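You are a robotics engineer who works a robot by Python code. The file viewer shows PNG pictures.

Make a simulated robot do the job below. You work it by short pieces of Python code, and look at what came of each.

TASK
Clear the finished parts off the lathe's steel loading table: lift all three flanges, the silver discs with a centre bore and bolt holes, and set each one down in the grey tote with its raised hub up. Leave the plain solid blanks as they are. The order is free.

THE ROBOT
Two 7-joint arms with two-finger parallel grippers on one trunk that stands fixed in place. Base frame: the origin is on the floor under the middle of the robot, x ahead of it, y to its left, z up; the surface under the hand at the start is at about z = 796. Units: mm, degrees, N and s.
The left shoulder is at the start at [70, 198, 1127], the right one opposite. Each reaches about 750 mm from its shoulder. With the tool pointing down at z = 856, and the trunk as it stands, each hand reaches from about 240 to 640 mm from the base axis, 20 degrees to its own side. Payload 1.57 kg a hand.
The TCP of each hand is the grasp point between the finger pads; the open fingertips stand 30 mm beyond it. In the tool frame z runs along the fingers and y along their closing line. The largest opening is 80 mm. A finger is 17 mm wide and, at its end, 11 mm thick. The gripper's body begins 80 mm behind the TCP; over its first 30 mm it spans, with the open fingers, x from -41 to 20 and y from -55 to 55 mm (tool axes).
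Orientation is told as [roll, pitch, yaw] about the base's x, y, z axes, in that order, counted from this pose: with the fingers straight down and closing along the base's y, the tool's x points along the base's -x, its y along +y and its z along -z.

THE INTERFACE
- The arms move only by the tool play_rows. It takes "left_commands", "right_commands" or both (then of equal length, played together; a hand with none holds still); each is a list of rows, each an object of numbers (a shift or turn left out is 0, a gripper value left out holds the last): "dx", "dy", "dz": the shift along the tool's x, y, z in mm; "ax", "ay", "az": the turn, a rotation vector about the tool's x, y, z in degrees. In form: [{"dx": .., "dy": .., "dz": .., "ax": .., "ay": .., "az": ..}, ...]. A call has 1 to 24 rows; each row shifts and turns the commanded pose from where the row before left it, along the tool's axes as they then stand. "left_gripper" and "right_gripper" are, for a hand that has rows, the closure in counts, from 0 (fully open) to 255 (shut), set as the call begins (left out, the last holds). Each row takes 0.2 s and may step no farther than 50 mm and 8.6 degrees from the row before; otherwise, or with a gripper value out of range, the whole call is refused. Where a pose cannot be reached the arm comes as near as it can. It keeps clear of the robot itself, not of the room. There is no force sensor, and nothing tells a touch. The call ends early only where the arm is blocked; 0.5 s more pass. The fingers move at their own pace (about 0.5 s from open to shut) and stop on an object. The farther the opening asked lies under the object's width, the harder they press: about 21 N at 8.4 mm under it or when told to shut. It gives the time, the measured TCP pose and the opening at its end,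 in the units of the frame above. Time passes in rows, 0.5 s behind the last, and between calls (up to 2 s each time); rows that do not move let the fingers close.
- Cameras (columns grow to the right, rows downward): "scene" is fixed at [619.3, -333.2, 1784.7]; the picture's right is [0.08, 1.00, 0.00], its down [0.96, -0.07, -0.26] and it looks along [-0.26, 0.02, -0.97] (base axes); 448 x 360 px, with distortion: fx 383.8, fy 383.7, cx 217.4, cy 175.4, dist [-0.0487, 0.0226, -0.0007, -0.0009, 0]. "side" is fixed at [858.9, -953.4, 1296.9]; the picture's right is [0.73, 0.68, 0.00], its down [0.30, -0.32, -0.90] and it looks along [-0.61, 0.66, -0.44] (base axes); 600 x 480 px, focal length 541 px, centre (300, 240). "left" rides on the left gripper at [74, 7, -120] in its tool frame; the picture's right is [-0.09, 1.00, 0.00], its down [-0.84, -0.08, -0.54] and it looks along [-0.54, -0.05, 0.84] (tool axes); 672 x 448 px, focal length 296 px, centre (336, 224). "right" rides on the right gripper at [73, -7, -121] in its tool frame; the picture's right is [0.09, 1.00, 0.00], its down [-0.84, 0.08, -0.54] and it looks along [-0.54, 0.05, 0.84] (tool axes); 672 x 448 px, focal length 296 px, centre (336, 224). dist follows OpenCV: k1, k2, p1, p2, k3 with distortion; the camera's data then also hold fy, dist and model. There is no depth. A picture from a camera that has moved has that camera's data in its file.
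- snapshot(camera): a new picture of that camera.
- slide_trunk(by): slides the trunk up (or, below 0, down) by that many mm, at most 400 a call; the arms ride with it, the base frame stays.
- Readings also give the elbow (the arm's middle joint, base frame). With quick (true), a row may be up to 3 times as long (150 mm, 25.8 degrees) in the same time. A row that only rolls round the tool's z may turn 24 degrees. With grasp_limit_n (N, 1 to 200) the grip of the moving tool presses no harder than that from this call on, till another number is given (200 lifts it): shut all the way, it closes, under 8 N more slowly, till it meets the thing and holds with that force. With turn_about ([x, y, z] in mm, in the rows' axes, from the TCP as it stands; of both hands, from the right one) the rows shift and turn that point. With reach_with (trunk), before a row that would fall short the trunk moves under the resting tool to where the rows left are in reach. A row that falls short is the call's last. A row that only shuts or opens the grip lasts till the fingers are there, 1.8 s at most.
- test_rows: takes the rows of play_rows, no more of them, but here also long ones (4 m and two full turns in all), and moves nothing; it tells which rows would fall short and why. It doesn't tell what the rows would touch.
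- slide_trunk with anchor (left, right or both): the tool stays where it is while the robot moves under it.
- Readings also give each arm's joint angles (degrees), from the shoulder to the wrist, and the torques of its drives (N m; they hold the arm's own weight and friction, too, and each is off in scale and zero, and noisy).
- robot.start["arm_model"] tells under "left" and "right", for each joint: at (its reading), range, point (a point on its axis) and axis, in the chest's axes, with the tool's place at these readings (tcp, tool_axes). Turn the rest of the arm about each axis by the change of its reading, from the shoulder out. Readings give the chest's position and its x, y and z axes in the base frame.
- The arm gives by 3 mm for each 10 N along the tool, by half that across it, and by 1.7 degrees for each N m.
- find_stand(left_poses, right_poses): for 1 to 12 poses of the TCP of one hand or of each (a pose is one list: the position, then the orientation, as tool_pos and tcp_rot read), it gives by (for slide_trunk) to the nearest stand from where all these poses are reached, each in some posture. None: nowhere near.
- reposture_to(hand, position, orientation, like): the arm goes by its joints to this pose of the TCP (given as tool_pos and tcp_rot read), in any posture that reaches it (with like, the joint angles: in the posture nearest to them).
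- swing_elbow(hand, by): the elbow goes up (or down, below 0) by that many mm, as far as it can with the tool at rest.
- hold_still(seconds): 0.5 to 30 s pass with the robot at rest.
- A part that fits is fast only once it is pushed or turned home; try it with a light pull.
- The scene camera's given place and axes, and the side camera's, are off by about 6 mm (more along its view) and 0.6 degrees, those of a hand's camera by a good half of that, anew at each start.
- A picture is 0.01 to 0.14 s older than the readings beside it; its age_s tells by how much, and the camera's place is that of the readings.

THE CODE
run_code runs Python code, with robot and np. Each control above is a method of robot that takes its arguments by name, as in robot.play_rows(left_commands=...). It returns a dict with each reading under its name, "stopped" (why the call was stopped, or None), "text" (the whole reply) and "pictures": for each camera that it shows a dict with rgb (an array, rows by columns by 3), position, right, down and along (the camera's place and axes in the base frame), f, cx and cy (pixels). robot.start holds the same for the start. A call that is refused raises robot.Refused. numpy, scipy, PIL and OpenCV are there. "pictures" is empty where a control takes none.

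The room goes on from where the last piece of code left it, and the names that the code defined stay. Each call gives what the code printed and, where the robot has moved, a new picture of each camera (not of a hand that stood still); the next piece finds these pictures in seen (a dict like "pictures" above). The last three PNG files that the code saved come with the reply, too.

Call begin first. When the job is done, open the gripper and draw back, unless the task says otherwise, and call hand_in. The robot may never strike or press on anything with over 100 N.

Request:
begin()

```text
The code runs in /workdir/runs/start0.
t: 0.0
left_tool_pos: [389.4, -39.7, 1106.3]
left_tcp_rot: [0.1, 0.2, 0.0]
left_grip_width: 80.2
left_joint angles: [114.7, 13.8, -77.9, 95.7, 116.4, -104.2, 87.8]
left_joint torques: [9.35, 1.99, 6.04, -1.9, -0.67, -0.01, -0.08]
left_elbow: [294.1, 231.8, 1236.0]
right_tool_pos: [254.9, -296.9, 1121.2]
right_tcp_rot: [0.1, 0.0, 0.1]
right_grip_width: 80.2
right_joint angles: [43.6, 107.6, -7.6, 117.2, -59.0, 115.2, -153.8]
right_joint torques: [2.98, 4.71, 4.29, -3.23, 0.69, -0.05, 0.1]
right_elbow: [38.0, -436.4, 1196.8]
trunk travel left (down, up): [-700.0, 240.0]
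chest position: [1.8, -1.0, 1127.6]
chest axes: [[1.0, 0.0, -0.0018], [0.0, 1.0, 0.0013], [0.0018, -0.0013, 1.0]]
at 0 s; pictures: scene, right, left, side
```

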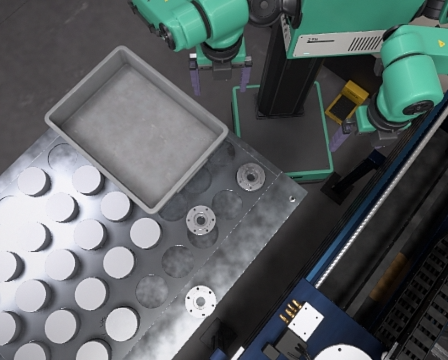

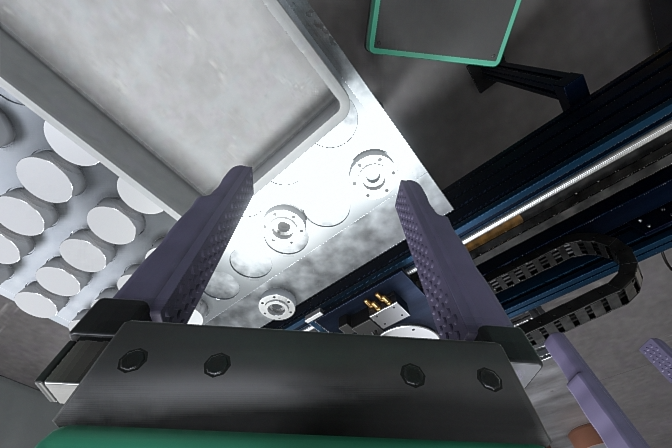

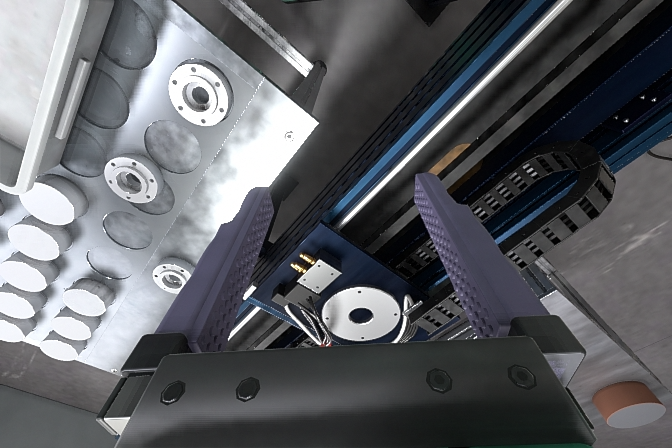

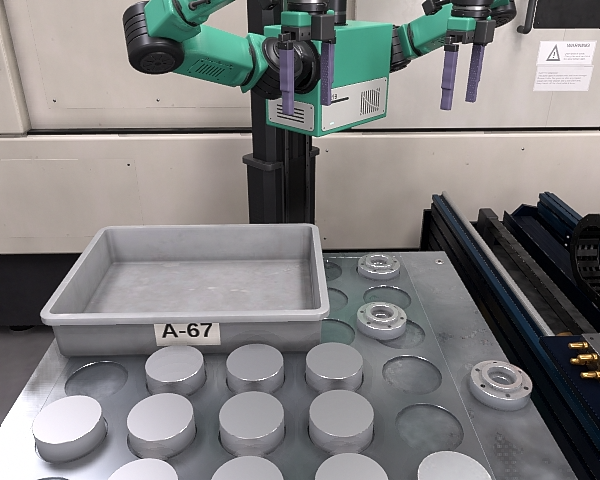

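```python
from PIL import Image
import cv2
S=robot.start
print(S.keys())
for k,p in S['pictures'].items():
    print(k,{a:(b if a!='rgb' else b.shape) for a,b in p.items()})
print(S['arm_model'])
def crop(p,box,s,name):
    im=Image.fromarray(p['rgb']).crop(box)
    im=im.resize((im.width*s,im.height*s),Image.BICUBIC); im.save(name)
crop(S['pictures']['scene'],(130,130,330,340),5,'a.png')
crop(S['pictures']['side'],(320,230,560,430),5,'b.png')
crop(S['pictures']['left'],(60,30,300,320),4,'c.png')
```

```text
dict_keys(['stopped', 'text', 't', 'left_tool_pos', 'left_tcp_rot', 'left_grip_width', 'left_joint angles', 'left_joint torques', 'left_elbow', 'right_tool_pos', 'right_tcp_rot', 'right_grip_width', 'right_joint angles', 'right_joint torques', 'right_elbow', 'trunk travel left (down, up)', 'chest position', 'chest axes', 'pictures', 'arm_model'])
scene {'position': array([ 619.3, -333.2, 1784.7]), 'right': array([0.0758, 0.9971, 0.    ]), 'down': array([ 0.9627, -0.0731, -0.2604]), 'along': array([-0.2597,  0.0197, -0.9655]), 'f': 383.8, 'cx': 217.4, 'cy': 175.4, 'fy': 383.7, 'dist': array([-0.0487,  0.0226, -0.0007, -0.0009,  0.    ]), 'model': 'radial', 'age_s': 0.03, 'rgb': (360, 448, 3)}
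right {'position': array([ 178.7, -304.9, 1242.3]), 'right': array([-0.0927,  0.9957,  0.0014]), 'down': array([0.8375, 0.0772, 0.5409]), 'along': array([ 0.5385,  0.0512, -0.841 ]), 'f': 296.0, 'cx': 336.0, 'cy': 224.0, 'age_s': 0.022, 'rgb': (448, 672, 3)}
left {'position': array([ 315.7,  -34.1, 1227.5]), 'right': array([0.092 , 0.9957, 0.0019]), 'down': array([ 0.8377, -0.0785,  0.5405]), 'along': array([ 0.5384, -0.0482, -0.8414]), 'f': 296.0, 'cx': 336.0, 'cy': 224.0, 'age_s': 0.05, 'rgb': (448, 672, 3)}
side {'position': array([ 858.9, -953.4, 1296.9]), 'right': array([0.7301, 0.6833, 0.    ]), 'down': array([ 0.3014, -0.3221, -0.8975]), 'along': array([-0.6132,  0.6553, -0.4411]), 'f': 540.7, 'cx': 300.0, 'cy': 240.0, 'age_s': 0.039, 'rgb': (480, 600, 3)}
{'left': {'at': [114.66, 13.8, -77.91, 95.67, 116.41, -104.24, 87.81], 'range': [[-66.0, 170.0], [-23.0, 147.0], [-147.0, 147.0], [2.0, 144.0], [-164.0, 164.0], [-115.0, 115.0], [-172.0, 172.0]], 'point': [[68.0, 135.0, 0.3], [68.0, 199.8, 0.2], [134.1, 217.7, 30.6], [291.7, 233.1, 109.8], [319.8, 148.8, 144.4], [384.2, -36.8, 192.6], [384.3, -36.8, 137.6]], 'axis': [[0.0, -1.0, 0.0013], [-0.4189, 0.0012, 0.908], [-0.8818, -0.2391, -0.4065], [0.455, -0.2046, -0.8667], [-0.0363, 0.9682, -0.2476], [-0.9993, -0.0381, -0.0023], [-0.0024, 0.0015, 1.0]], 'slides': [False, False, False, False, False, False, False], 'tcp': [384.7, -37.1, -17.4], 'tool_axes': [[-1.0, 0.0001, -0.0024], [0.0001, 1.0, -0.0015], [0.0024, -0.0015, -1.0]]}, 'right': {'at': [43.65, 107.61, -7.6, 117.16, -58.99, 115.23, -153.82], 'range': [[-66.0, 170.0], [-23.0, 147.0], [-147.0, 147.0], [2.0, 144.0], [-164.0, 164.0], [-115.0, 115.0], [-172.0, 172.0]], 'point': [[68.0, -132.1, 0.6], [68.0, -196.9, 0.7], [52.3, -268.3, 17.1], [38.0, -436.1, 72.1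], [116.9, -423.6, 124.2], [248.6, -294.5, 207.2], [248.8, -294.6, 152.2]], 'axis': [[0.0, -1.0, 0.0013], [-0.7223, -0.0009, -0.6915], [-0.2092, -0.9529, 0.2198], [-0.5578, 0.3009, 0.7735], [0.8101, 0.4001, 0.4286], [-0.4421, 0.897, -0.0016], [0.0031, -0.0003, -1.0]], 'slides': [False, False, False, False, False, False, False], 'tcp': [249.3, -294.6, -2.8], 'tool_axes': [[-1.0, -0.001, -0.0031], [-0.001, 1.0, -0.0003], [0.0031, -0.0003, -1.0]]}}
at 0 s; pictures: a.png, b.png, c.png
```

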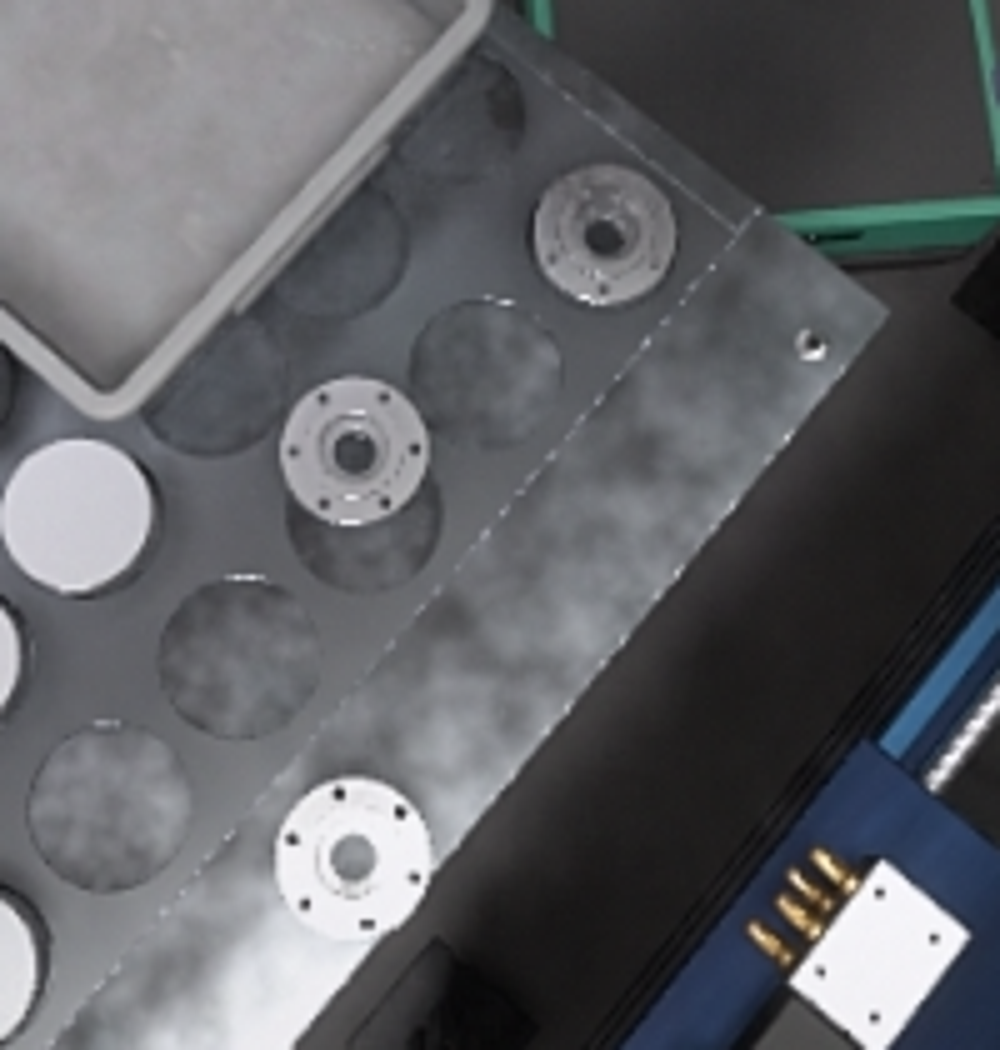

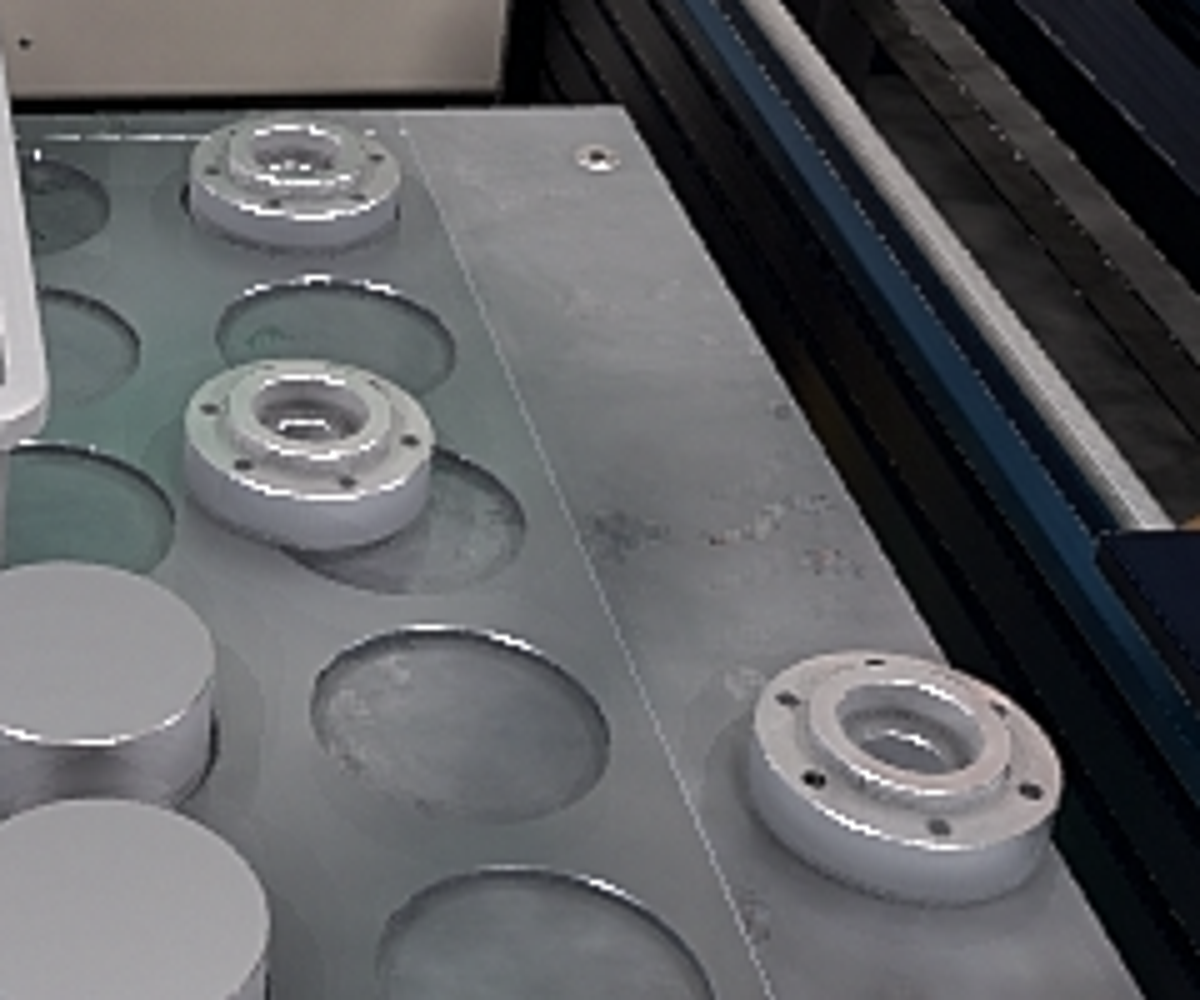

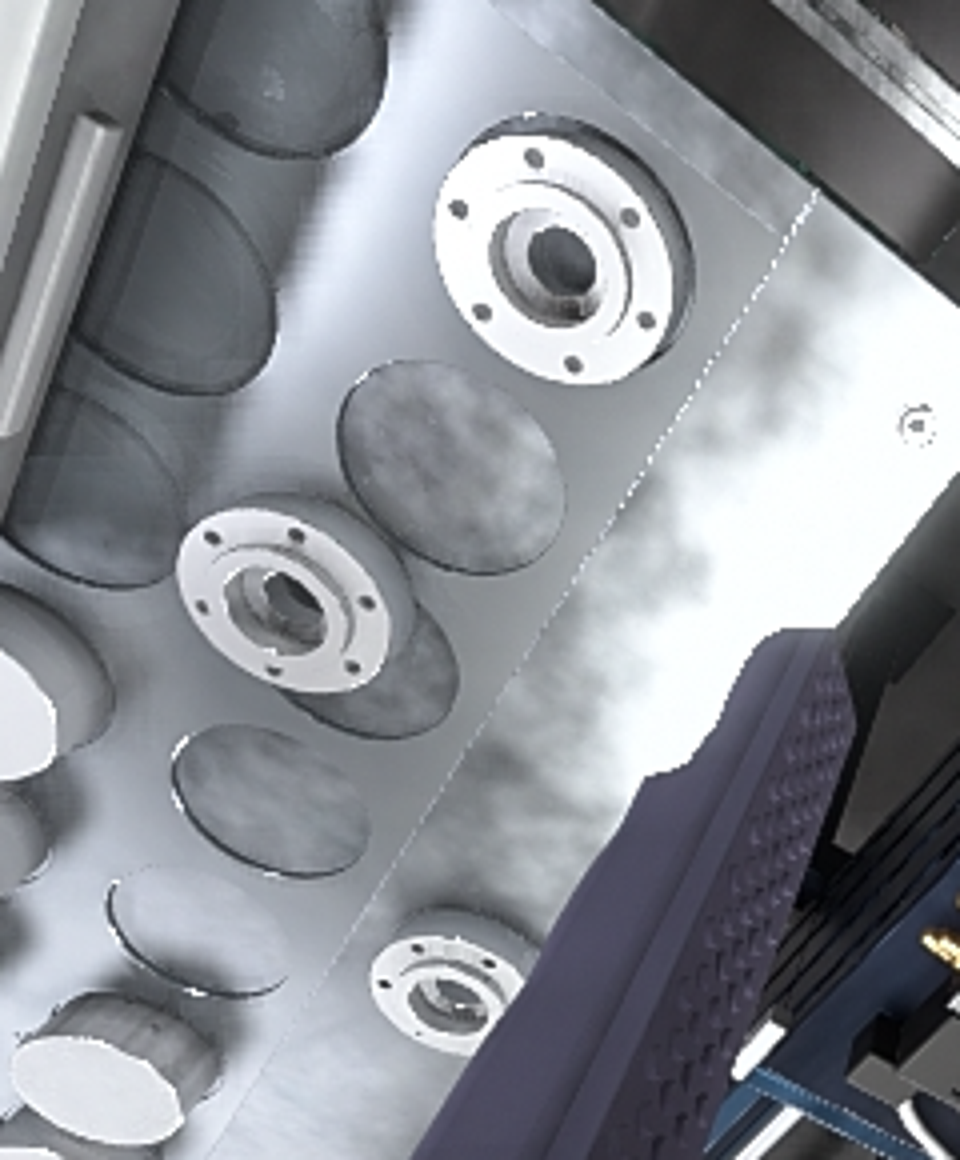

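```python
from scipy.spatial.transform import Rotation as Rot
from scipy.optimize import least_squares
def ray(p,u,v):
    if 'dist' in p and p.get('dist') is not None:
        K=np.array([[p['f'],0,p['cx']],[0,p.get('fy',p['f']),p['cy']],[0,0,1]])
        x,y=cv2.undistortPoints(np.array([[[u,v]]],float),K,np.array(p['dist']))[0,0]
    else:
        x,y=(u-p['cx'])/p['f'],(v-p['cy'])/p['f']
    d=x*np.array(p['right'])+y*np.array(p['down'])+np.array(p['along'])
    return np.array(p['position'],float),d/np.linalg.norm(d)
def onz(p,u,v,z):
    o,d=ray(p,u,v); return o+d*(z-o[2])/d[2]
def proj(p,X):
    X=np.atleast_2d(X)-p['position']
    c=np.stack([X@p['right'],X@p['down'],X@p['along']],1)
    x,y=c[:,0]/c[:,2],c[:,1]/c[:,2]
    if p.get('dist') is not None:
        k1,k2,p1,p2,k3=p['dist']; r2=x*x+y*y; s=1+k1*r2+k2*r2**2+k3*r2**3
        x,y=x*s+2*p1*x*y+p2*(r2+2*x*x), y*s+p1*(r2+2*y*y)+2*p2*x*y
    return np.stack([p['cx']+p['f']*x,p['cy']+p.get('fy',p['f'])*y],1)
def tri(obs):
    A=np.zeros((3,3));b=np.zeros(3)
    for p,u,v in obs:
        o,d=ray(p,u,v);M=np.eye(3)-np.outer(d,d);A+=M;b+=M@o
    X=np.linalg.solve(A,b)
    return X,[np.round(proj(p,X)[0]-[u,v],1) for p,u,v in obs]
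P=S['pictures']
sc=lambda x,y:(P['scene'],130+x/5-.5,130+y/5-.5)
sd=lambda x,y:(P['side'],320+x/5-.5,230+y/5-.5)
lf=lambda x,y:(P['left'],60+x/4-.5,30+y/4-.5)
print(tri([sc(605,235),sd(295,165),lf(553,260)]))
print(tri([sc(355,451),sd(310,428),lf(284,600)]))
print(tri([sc(353,857),sd(908,748),lf(452,992)]))
print('screw',tri([sc(812,345),sd(597,157),lf(917,425)]))
print('corner',tri([sc(888,313),sd(622,106),(P['left'],318,123)]))
for a,b in [((533,235),(677,235)),((280,451),(430,451)),((275,857),(432,857))]:
    print(np.linalg.norm(onz(*sc(*a),815)-onz(*sc(*b),815)))
for a,b in [((190,170),(400,170)),((184,430),(434,430)),((752,748),(1062,760)),((808,730),(1008,735)),((838,728),(983,732))]:
    print(np.linalg.norm(onz(*sd(*a),815)-onz(*sd(*b),815)))
crop(P['scene'],(30,30,250,230),5,'a.png')
crop(P['side'],(30,200,350,380),4,'b.png')
crop(P['right'],(220,120,420,340),5,'c.png')
```

```text
(array([ 367.18118758, -220.68317387,  818.82510216]), [array([ 2.6, -0.9]), array([-1.3,  1.9]), array([-3.2,  2.6])])
(array([ 471.827711  , -359.24894651,  820.8753039 ]), [array([ 2.2, -0.4]), array([-1.8,  1.9]), array([-2.3,  2. ])])
(array([ 669.64037332, -373.4884063 ,  819.9917966 ]), [array([2.1, 0.3]), array([-3.6,  1.9]), array([-1.3,  1.9])])
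screw (array([ 432.72429488, -116.56552744,  806.01190414]), [array([ 2.9, -0.3]), array([-1.6,  1.5]), array([-3.4,  1.7])])
corner (array([418.80306479, -73.67717675, 806.66367792]), [array([ 3.3, -0.4]), array([-1.5,  1.5]), array([-4.1,  1.7])])
75.4272571258434
76.20098206796875
75.89260590799154
77.96497926195983
78.67178186195581
80.55242705975404
52.828353368705436
38.30214592260557
at 0 s; pictures: a.png, b.png, c.png
```

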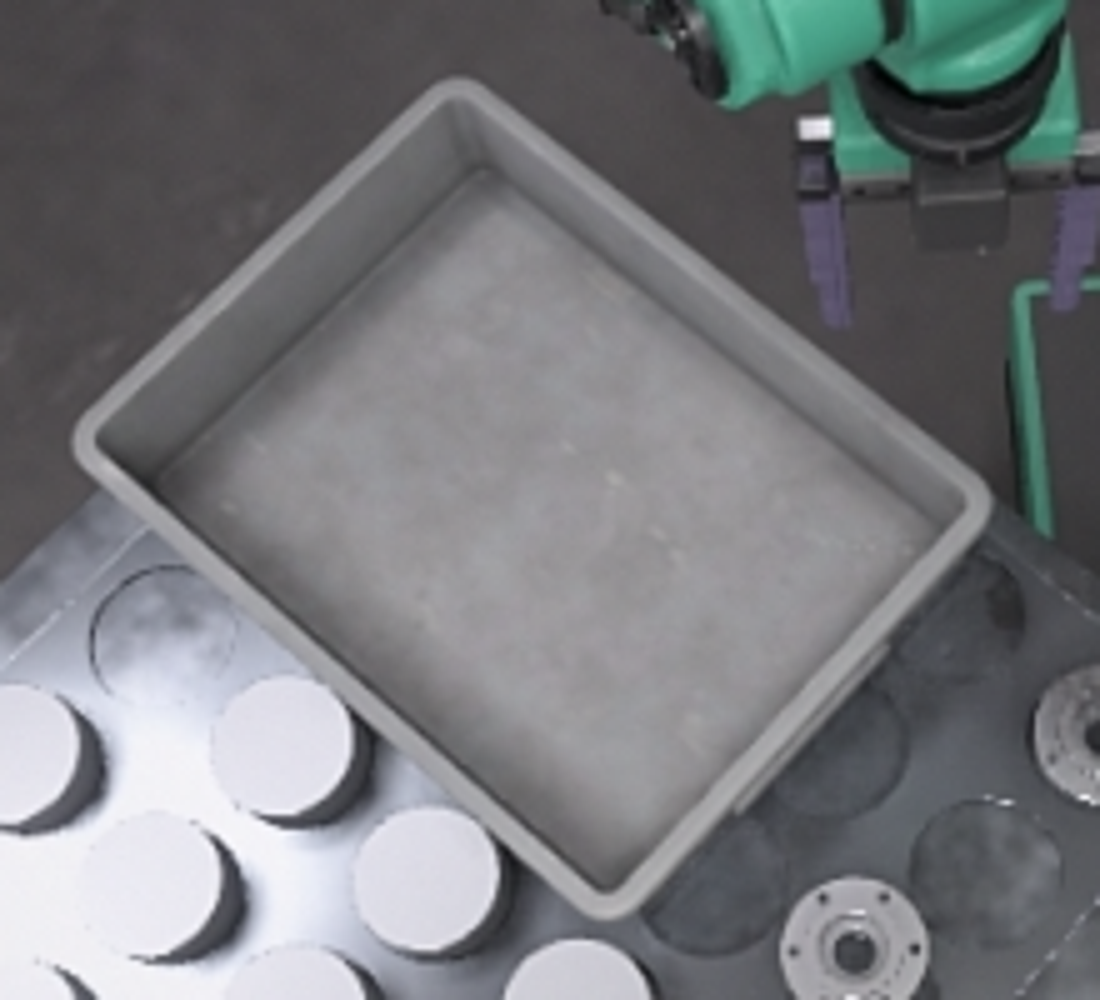

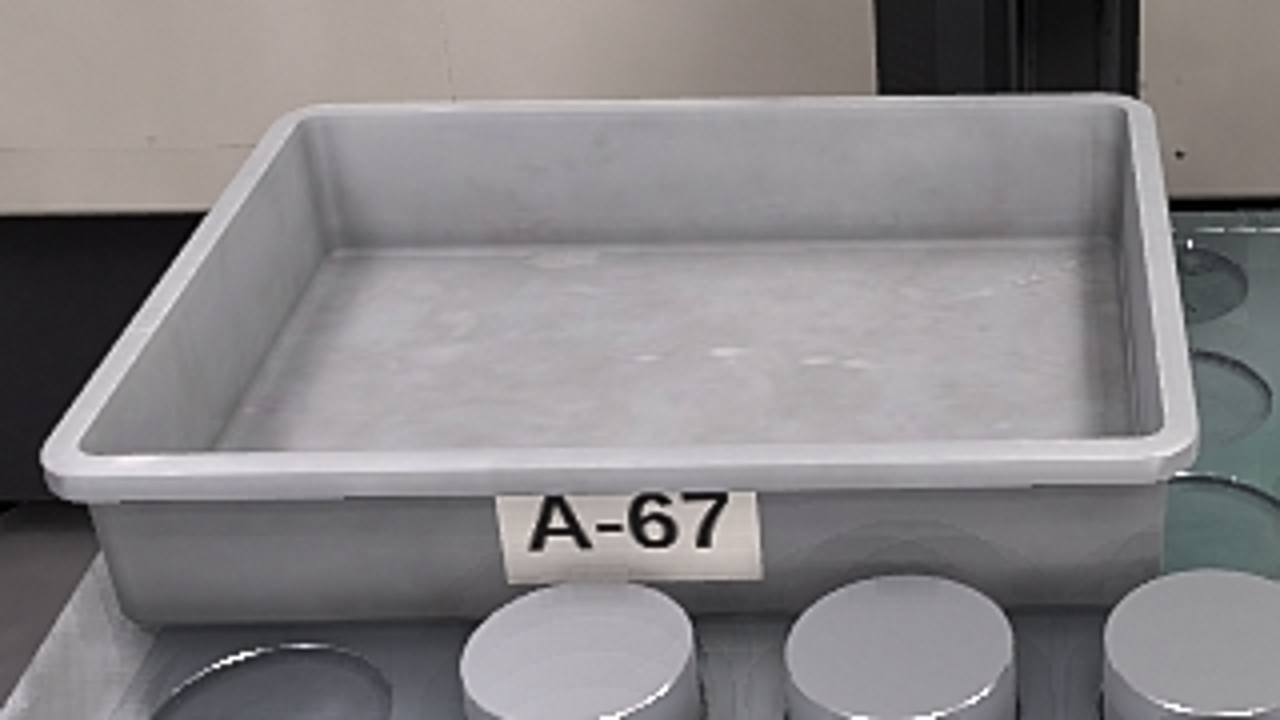

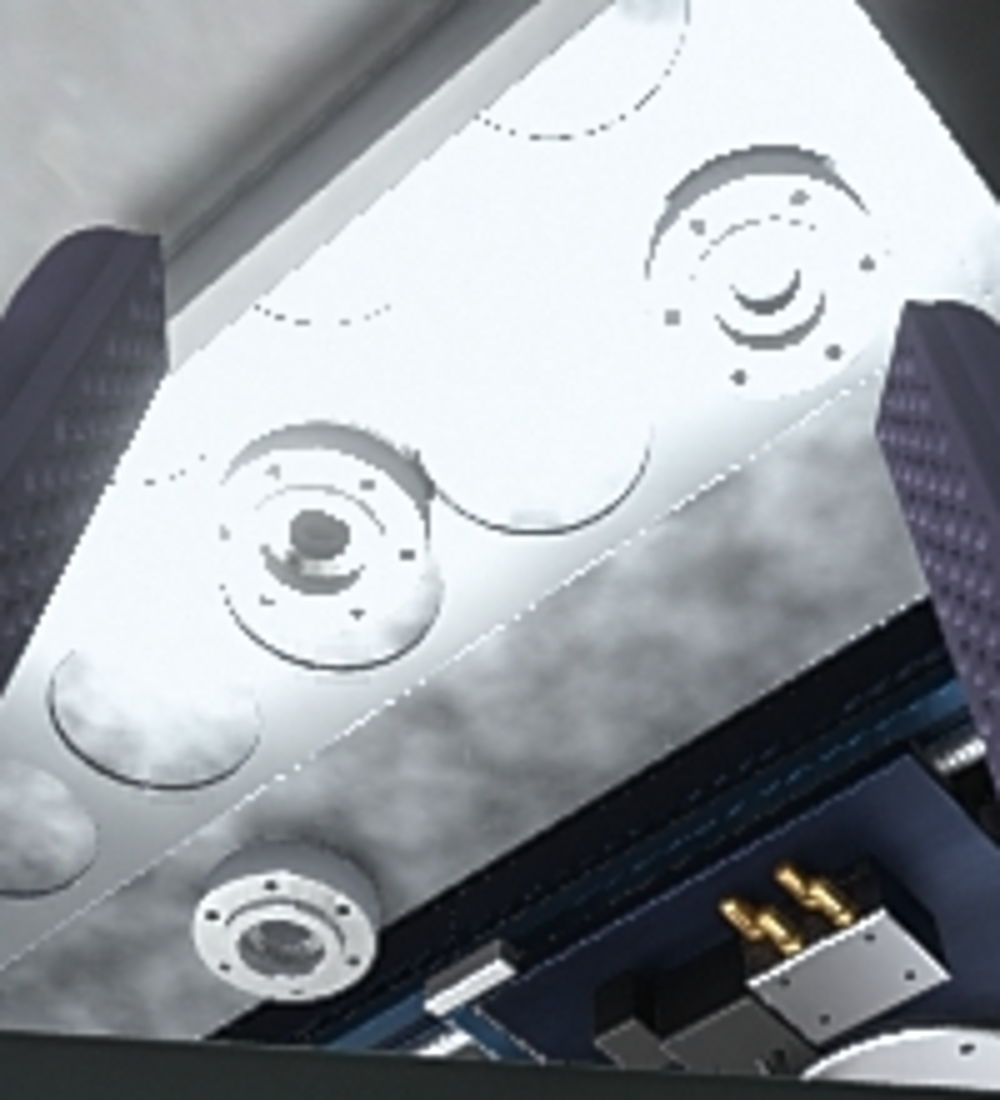

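```python
sc2=lambda x,y:(P['scene'],30+x/5-.5,30+y/5-.5)
sd2=lambda x,y:(P['side'],30+x/4-.5,200+y/4-.5)
for n,a,b in [('rimA',(458,88),(305,113)),('rimB',(978,500),(1138,103)),('rimC',(608,908),(1180,445)),('rimD',(85,440),(62,462)),('floorA',(485,172),(332,252)),('floorB',(940,535),(1115,237)),('spot',(615,478),(728,352))]:
    print(n,tri([sc2(*a),sd2(*b)]))
R0=np.diag([-1.,1,-1])
def rpy2R(r): return Rot.from_euler('xyz',r,degrees=True).as_matrix()@R0
def R2rpy(R): return Rot.from_matrix(R@R0).as_euler('xyz',degrees=True)
cur=dict(S)
def pose(h='right'): return np.array(cur[h+'_tool_pos'],float),rpy2R(cur[h+'_tcp_rot'])
def mkrows(p0,Ra,p1,Rb,step=30,astep=6):
    rv=Rot.from_matrix(Ra.T@Rb).as_rotvec()
    n=int(max(1,np.ceil(np.linalg.norm(p1-p0)/step),np.ceil(np.degrees(np.linalg.norm(rv))/astep)))
    rows=[];R=Ra
    for i in range(n):
        d=R.T@(p1-p0)/n; a=np.degrees(rv)/n
        rows.append(dict(dx=float(d[0]),dy=float(d[1]),dz=float(d[2]),ax=float(a[0]),ay=float(a[1]),az=float(a[2])))
        R=R@Rot.from_rotvec(rv/n).as_matrix()
    return rows
for t in [0,10,20,25,30,35,40]:
    for yaw in [-16]:
        try:
            r=robot.find_stand(right_poses=[[670,-373,830,0,-t,yaw]])
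            print(t,yaw,r['text'])
        except Exception as e: print(t,e)
print(robot.find_stand(right_poses=[[367,-221,830,0,0,0],[472,-359,830,0,0,0],[300,-500,830,0,0,0]])['text'])
```

```text
rimA (array([   1.19259954, -546.58042898,  886.68702473]), [array([-0.4, -0.4]), array([0.8, 0.4])])
rimB (array([ 264.08454812, -285.0179881 ,  888.36996385]), [array([0.7, 1.1]), array([-1.7, -0.6])])
rimC (array([ 455.20233164, -476.96852916,  883.17537581]), [array([0.7, 1. ]), array([-2.1, -0.7])])
rimD (array([ 188.82576075, -741.14992194,  881.69241499]), [array([-0.5, -0.4]), array([1.1, 0.5])])
floorA (array([   9.94730793, -548.33919597,  818.96140116]), [array([-0.7, -0.7]), array([1.4, 0.6])])
floorB (array([ 260.98703812, -301.69775836,  826.16271503]), [array([1.5, 2.1]), array([-3.5, -1.3])])
spot (array([ 205.41348974, -477.69418715,  816.60505893]), [array([0.2, 0.2]), array([-0.5, -0.2])])
0 -16 by: None
10 -16 by: None
20 -16 by: None
25 -16 by: None
30 -16 by: -100.0
35 -16 by: -100.0
40 -16 by: -100.0
by: 0.0
at 0 s; pictures: scene, side
```

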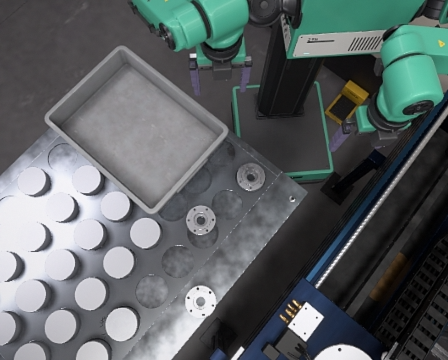

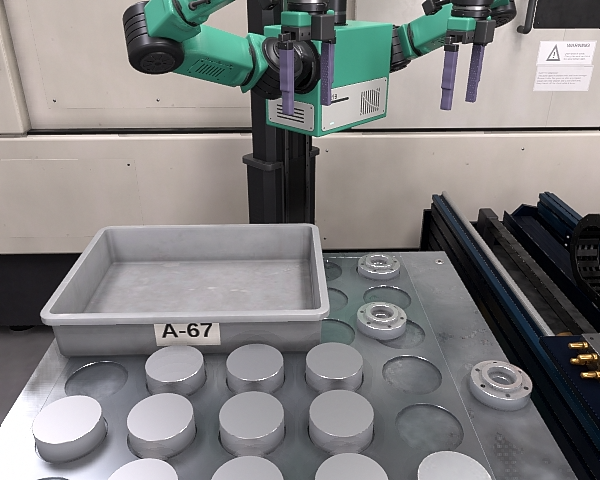

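```python
def upd(r):
    for k,v in r.items():
        if k not in('pictures',): cur[k]=v
def show(h='right'):
    print(h,cur[h+'_tool_pos'],cur[h+'_tcp_rot'],'w',cur[h+'_grip_width'],'q',cur[h+'_joint angles'],'tq',cur[h+'_joint torques'],'elb',cur[h+'_elbow'],'chest',cur['chest position'],'stopped',cur['stopped'])
def goto(p,rpy=None,h='right',step=30,astep=6,test=True,verbose=True,**kw):
    p0,Ra=pose(h)
    Rb=Ra if rpy is None else (rpy2R(rpy) if np.ndim(rpy)==1 else rpy)
    rows=mkrows(p0,Ra,np.array(p,float),Rb,step,astep)
    for i in range(0,len(rows),24):
        r=robot.play_rows(**{h+'_commands':rows[i:i+24]},**kw); upd(r)
        if r['stopped']: print('STOPPED',r['text']); break
    if verbose: show(h)
    return r
def trial(p,rpy,h='right',step=30):
    p0,Ra=pose(h)
    rows=mkrows(p0,Ra,np.array(p,float),rpy2R(rpy),step,8)
    print(robot.test_rows(**{h+'_commands':rows})['text'])
trial([389,60,1106],[0,0,0],'left')
trial([340,-221,960],[0,0,0])
```

```text
every row is in reach
every row is in reach
at 0 s; pictures: scene, side
```

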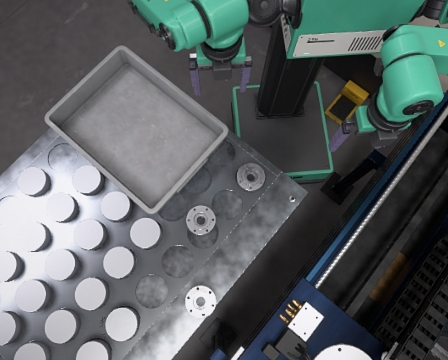

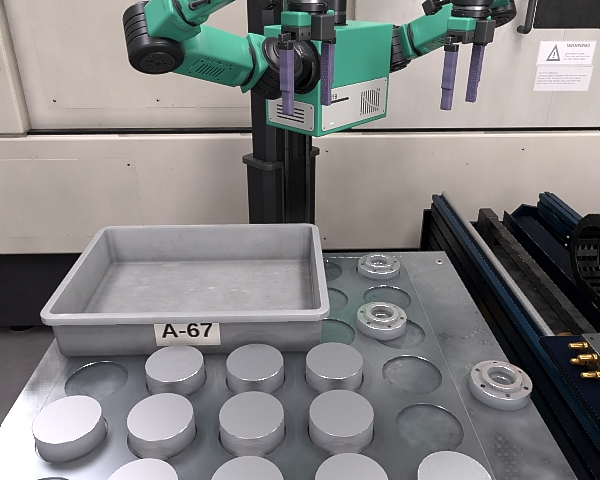

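```python
goto([389,60,1106],[0,0,0],'left')
r=goto([345,-221,960],[0,0,0])
print(r['pictures'].keys())
views=[]
def snap(c='right'):
    r=robot.snapshot(camera=c); p=r['pictures'][c]
    if c=='right': p['tcp']=pose('right'); views.append(p)
    return p
p=snap()
```

```text
left [387.2, 61.0, 1107.8] [-0.1, 0.0, 0.0] w 80.2 q [116.7, 35.0, -79.6, 110.3, 120.4, -105.0, 81.5] tq [8.77, 0.58, 5.95, -2.62, -0.61, -0.14, -0.11] elb [267.5, 318.6, 1231.8] chest [2.6, -0.6, 1126.3] stopped None
right [343.1, -222.7, 959.3] [0.0, 0.2, 0.2] w 80.2 q [-16.7, 122.6, 14.5, 120.3, -64.5, 71.0, -145.1] tq [6.29, 4.87, 5.24, -2.82, 0.69, -0.1, 0.14] elb [136.4, -407.5, 1252.7] chest [2.7, 0.7, 1126.8] stopped None
dict_keys([])
at 4 s; pictures: scene, right, left, side
```

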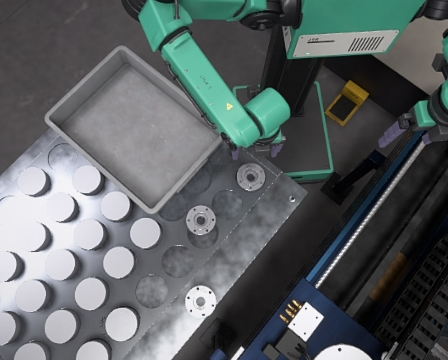

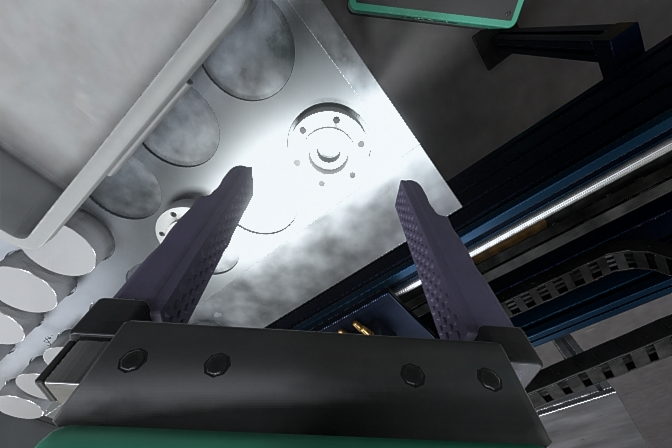

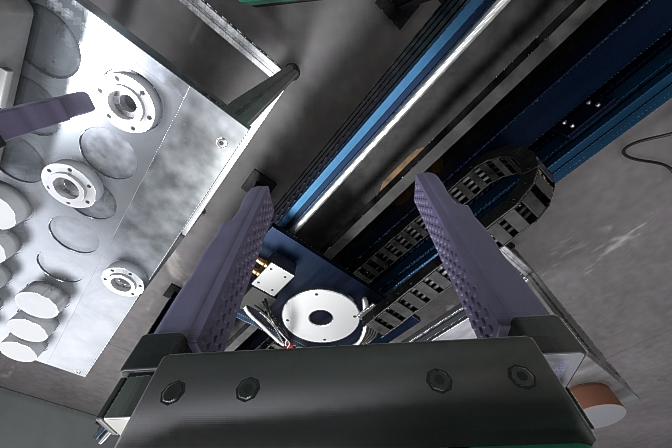

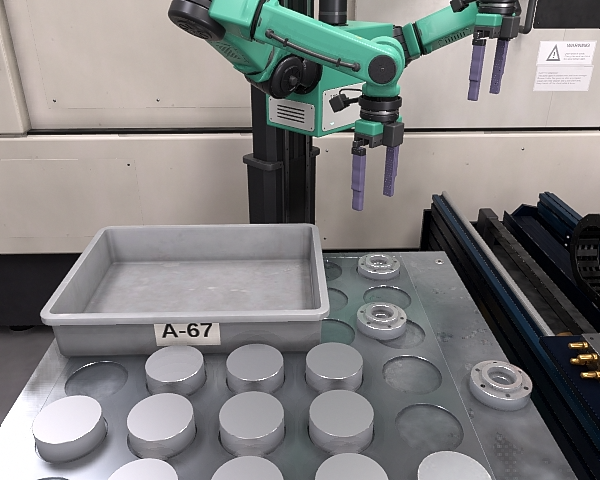

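```python
print({a:b for a,b in p.items() if a!='rgb'})
goto([385,-221,910],[0,0,0]); p1=snap()
goto([367,-200,910],[0,0,-40]); p2=snap()
goto([367,-221,890],[0,0,-40]); p3=snap()
for p_,n in [(p1,'a.png'),(p2,'b.png'),(p3,'c.png')]:
    crop(p_,(200,30,460,260),4,n)
```

```text
{'position': array([ 267.9, -230.4, 1081.1]), 'right': array([-9.250e-02,  9.958e-01, -4.000e-04]), 'down': array([0.8375, 0.078 , 0.5408]), 'along': array([ 0.5385,  0.0497, -0.8411]), 'f': 296.0, 'cx': 336.0, 'cy': 224.0, 'age_s': 0.03, 'tcp': (array([ 343.1, -222.7,  959.3]), array([[-9.99987815e-01, -3.49065142e-03, -3.49063015e-03],
       [-3.49063015e-03,  9.99993908e-01, -1.21846473e-05],
       [ 3.49065142e-03,  0.00000000e+00, -9.99993908e-01]]))}
right [383.7, -220.6, 911.4] [-0.1, -0.1, -0.4] w 80.2 q [-33.6, 129.9, 19.1, 111.2, -64.2, 60.7, -146.6] tq [8.53, 3.07, 4.79, -2.7, 0.66, 0.0, 0.12] elb [181.8, -383.4, 1253.6] chest [3.1, 1.0, 1126.8] stopped None
right [367.9, -198.9, 911.3] [0.3, -0.2, -39.8] w 80.2 q [-31.5, 133.6, 17.6, 116.1, -62.7, 57.0, -103.1] tq [8.46, 2.59, 4.35, -2.76, 0.71, -0.03, 0.07] elb [184.9, -375.2, 1266.2] chest [2.3, -0.1, 1127.5] stopped None
right [367.1, -221.4, 889.3] [0.0, 0.3, -39.9] w 80.2 q [-33.2, 130.7, 14.2, 114.8, -65.5, 55.3, -106.0] tq [8.56, 3.87, 4.68, -2.27, 0.64, -0.05, 0.15] elb [182.2, -384.8, 1253.2] chest [2.3, -0.4, 1127.5] stopped None
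at 9 s; pictures: scene, right, side, a.png, b.png, c.png
```

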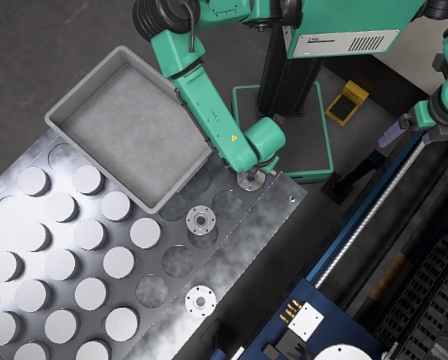

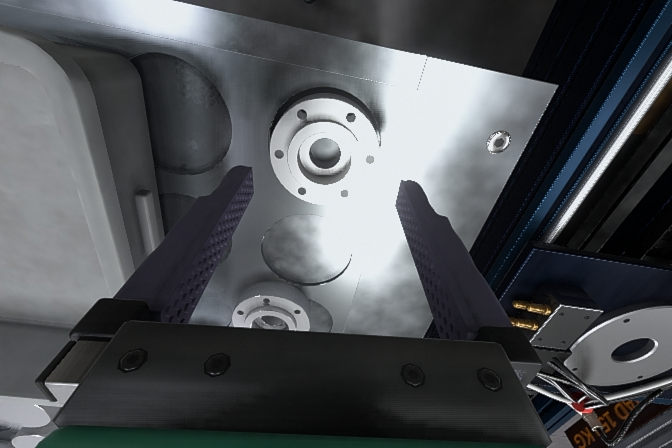

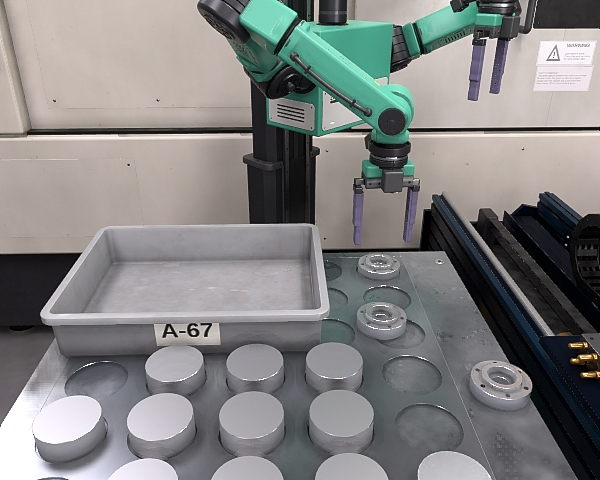

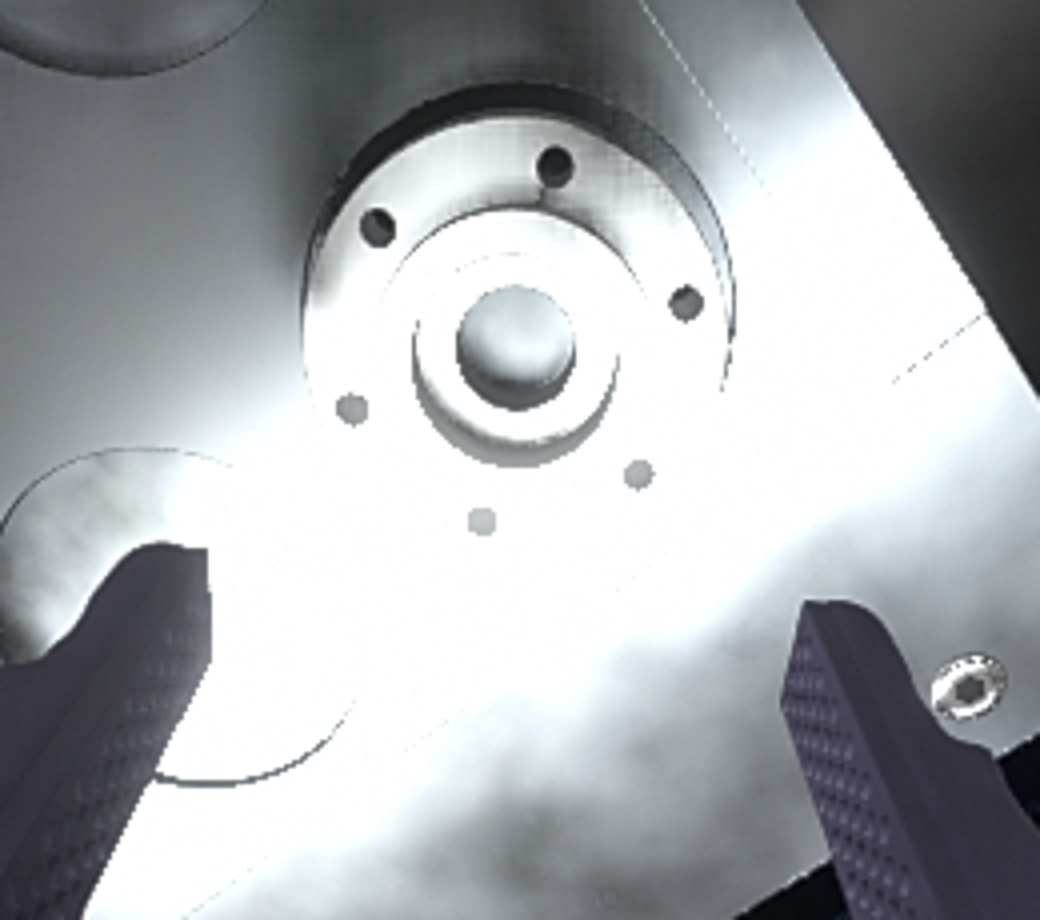

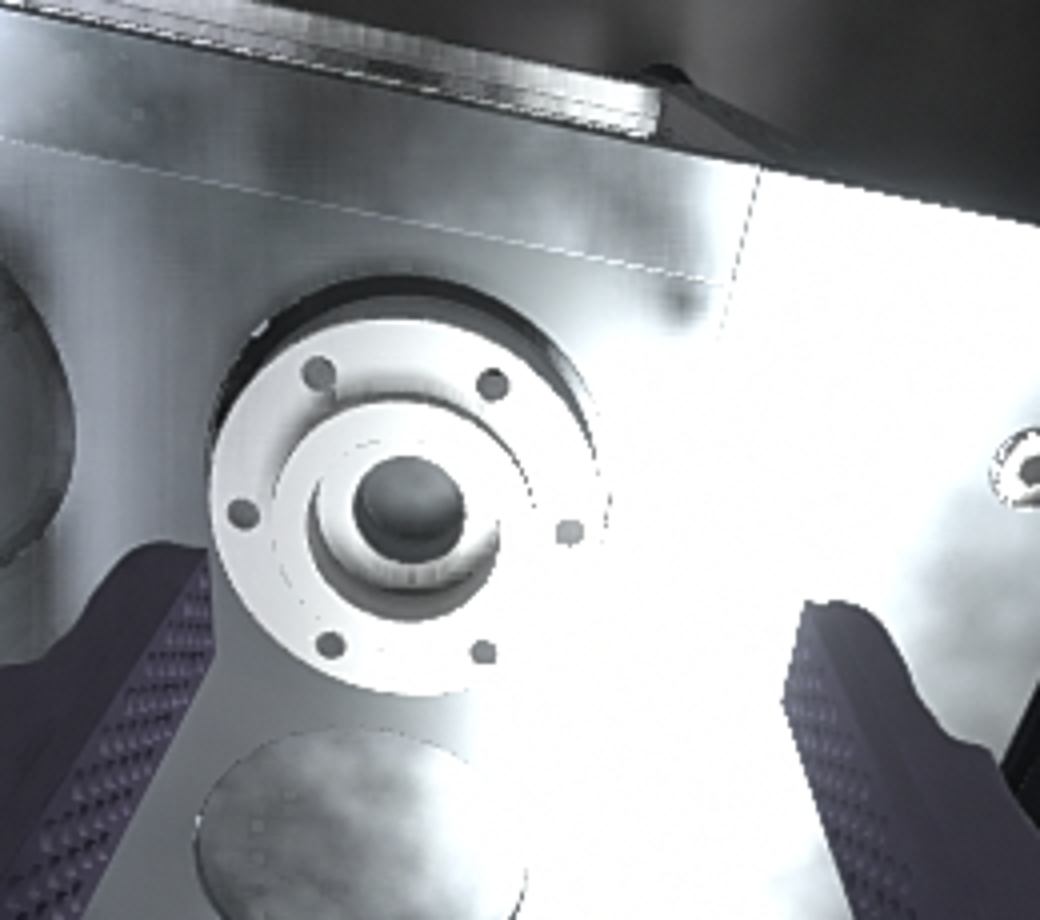

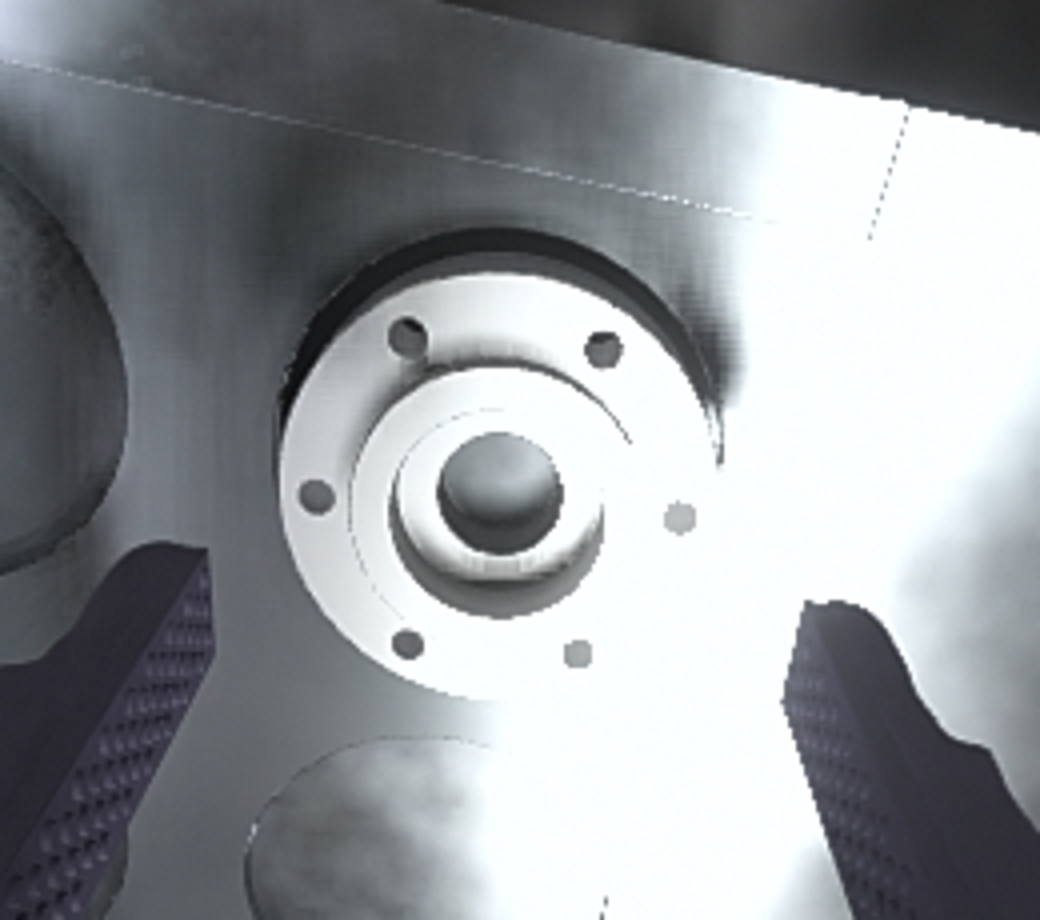

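```python
def c4(pts,ox=200,oy=30,s=4): return np.array(pts,float)/s+[ox,oy]-0.5
def refine(p,uv,rad=6):
    g=p['rgb'].astype(float).mean(2); out=[]
    for u,v in uv:
        for it in range(2):
            yy,xx=np.mgrid[int(round(v))-rad-1:int(round(v))+rad+2,int(round(u))-rad-1:int(round(u))+rad+2]
            d=np.hypot(xx-u,yy-v); w=g[yy,xx]
            hi=np.median(w[(d>rad-0.7)&(d<rad+0.7)]); lo=np.percentile(w[d<rad*0.4],80)
            m=np.clip((hi-w)/(hi-lo),0,1); m=np.clip((m-0.25)/0.5,0,1)*(d<rad)
            u,v=(m*xx).sum()/m.sum(),(m*yy).sum()/m.sum()
        out.append([u,v])
    return np.array(out)
H={}
H[0]=np.array([(336,120),(361,144),(352,175),(322,184),(297,162),(303,130)],float)
H[1]=c4([(555,166),(686,303),(638,474),(482,521),(352,408),(378,227)])
H[2]=c4([(318,373),(493,384),(569,532),(483,652),(330,645),(243,513)])
H[3]=c4([(407,338),(603,349),(680,518),(578,654),(407,644),(317,496)])
for i in H:
    n=refine(views[i],H[i],5 if i==0 else 7); print(np.round(n-H[i],1).tolist()); H[i]=n
# nominal mount
for v in views:
    t,R=v['tcp']; print(np.round(R.T@(v['position']-t),2),np.round(R.T@np.stack([v['right'],v['down'],v['along']],1),4).T.tolist())
for k in range(6): print(tri([(views[i],*H[i][k]) for i in H]))
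crop(p3,(215,150,275,220),14,'a.png'); crop(p3,(380,165,440,235),14,'b.png')
crop(seen['side'],(335,160,435,290),8,'c.png')
```

```text
[[-0.0, -0.4], [-0.4, -0.4], [0.0, -0.3], [-0.8, -0.9], [-0.4, 0.4], [-0.6, -0.2]]
[[-0.0, 0.6], [0.1, 0.2], [0.2, 0.2], [0.0, 0.2], [0.1, 0.4], [-0.1, 0.2]]
[[0.9, 1.6], [-0.1, 0.3], [0.2, 0.2], [0.1, 0.2], [0.1, 0.3], [0.1, 0.4]]
[[0.5, 0.6], [0.2, 0.2], [0.1, 0.1], [0.0, 0.1], [0.2, 0.2], [-0.1, 0.3]]
[  75.65   -7.44 -121.54] [[0.089, 0.9961, 0.0007], [-0.8359, 0.0751, -0.5437], [-0.5416, 0.0478, 0.8392]]
[  73.75   -5.93 -120.62] [[0.0927, 0.9957, 0.0008], [-0.8359, 0.0782, -0.5433], [-0.541, 0.0498, 0.8397]]
[  74.19   -9.33 -120.91] [[0.0906, 0.9958, 0.0001], [-0.8376, 0.0763, -0.5409], [-0.5388, 0.049, 0.8411]]
[  73.95   -7.73 -120.71] [[0.0935, 0.9956, -0.0], [-0.8369, 0.0786, -0.5418], [-0.5395, 0.0507, 0.8405]]
(array([ 330.01539235, -223.51712893,  811.69147231]), [array([ 1.4, -1.5]), array([-0.5, -2.9]), array([1.8, 2.3]), array([0.2, 2.1])])
(array([ 349.07236472, -198.63752278,  811.42119202]), [array([ 1.7, -1.6]), array([-0.5, -2.9]), array([1.9, 2.9]), array([-0.2,  2.2])])
(array([ 380.75777853, -203.01584132,  810.5562285 ]), [array([ 1.3, -1.4]), array([-0.6, -2.4]), array([1.7, 2.4]), array([-0. ,  1.7])])
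(array([ 392.50872626, -232.44162807,  810.69068255]), [array([ 1.3, -1.3]), array([-0.9, -2.5]), array([1.8, 2.3]), array([-0. ,  1.4])])
(array([ 372.75193502, -257.33181419,  811.39520099]), [array([ 1.1, -1.5]), array([-0.8, -2.7]), array([1.9, 2.2]), array([0.1, 1.6])])
(array([ 341.48874973, -252.79782814,  811.53185326]), [array([ 1.3, -1.7]), array([-0.7, -3.1]), array([2. , 2.5]), array([0.2, 1.8])])
at 9 s; pictures: a.png, b.png, c.png
```

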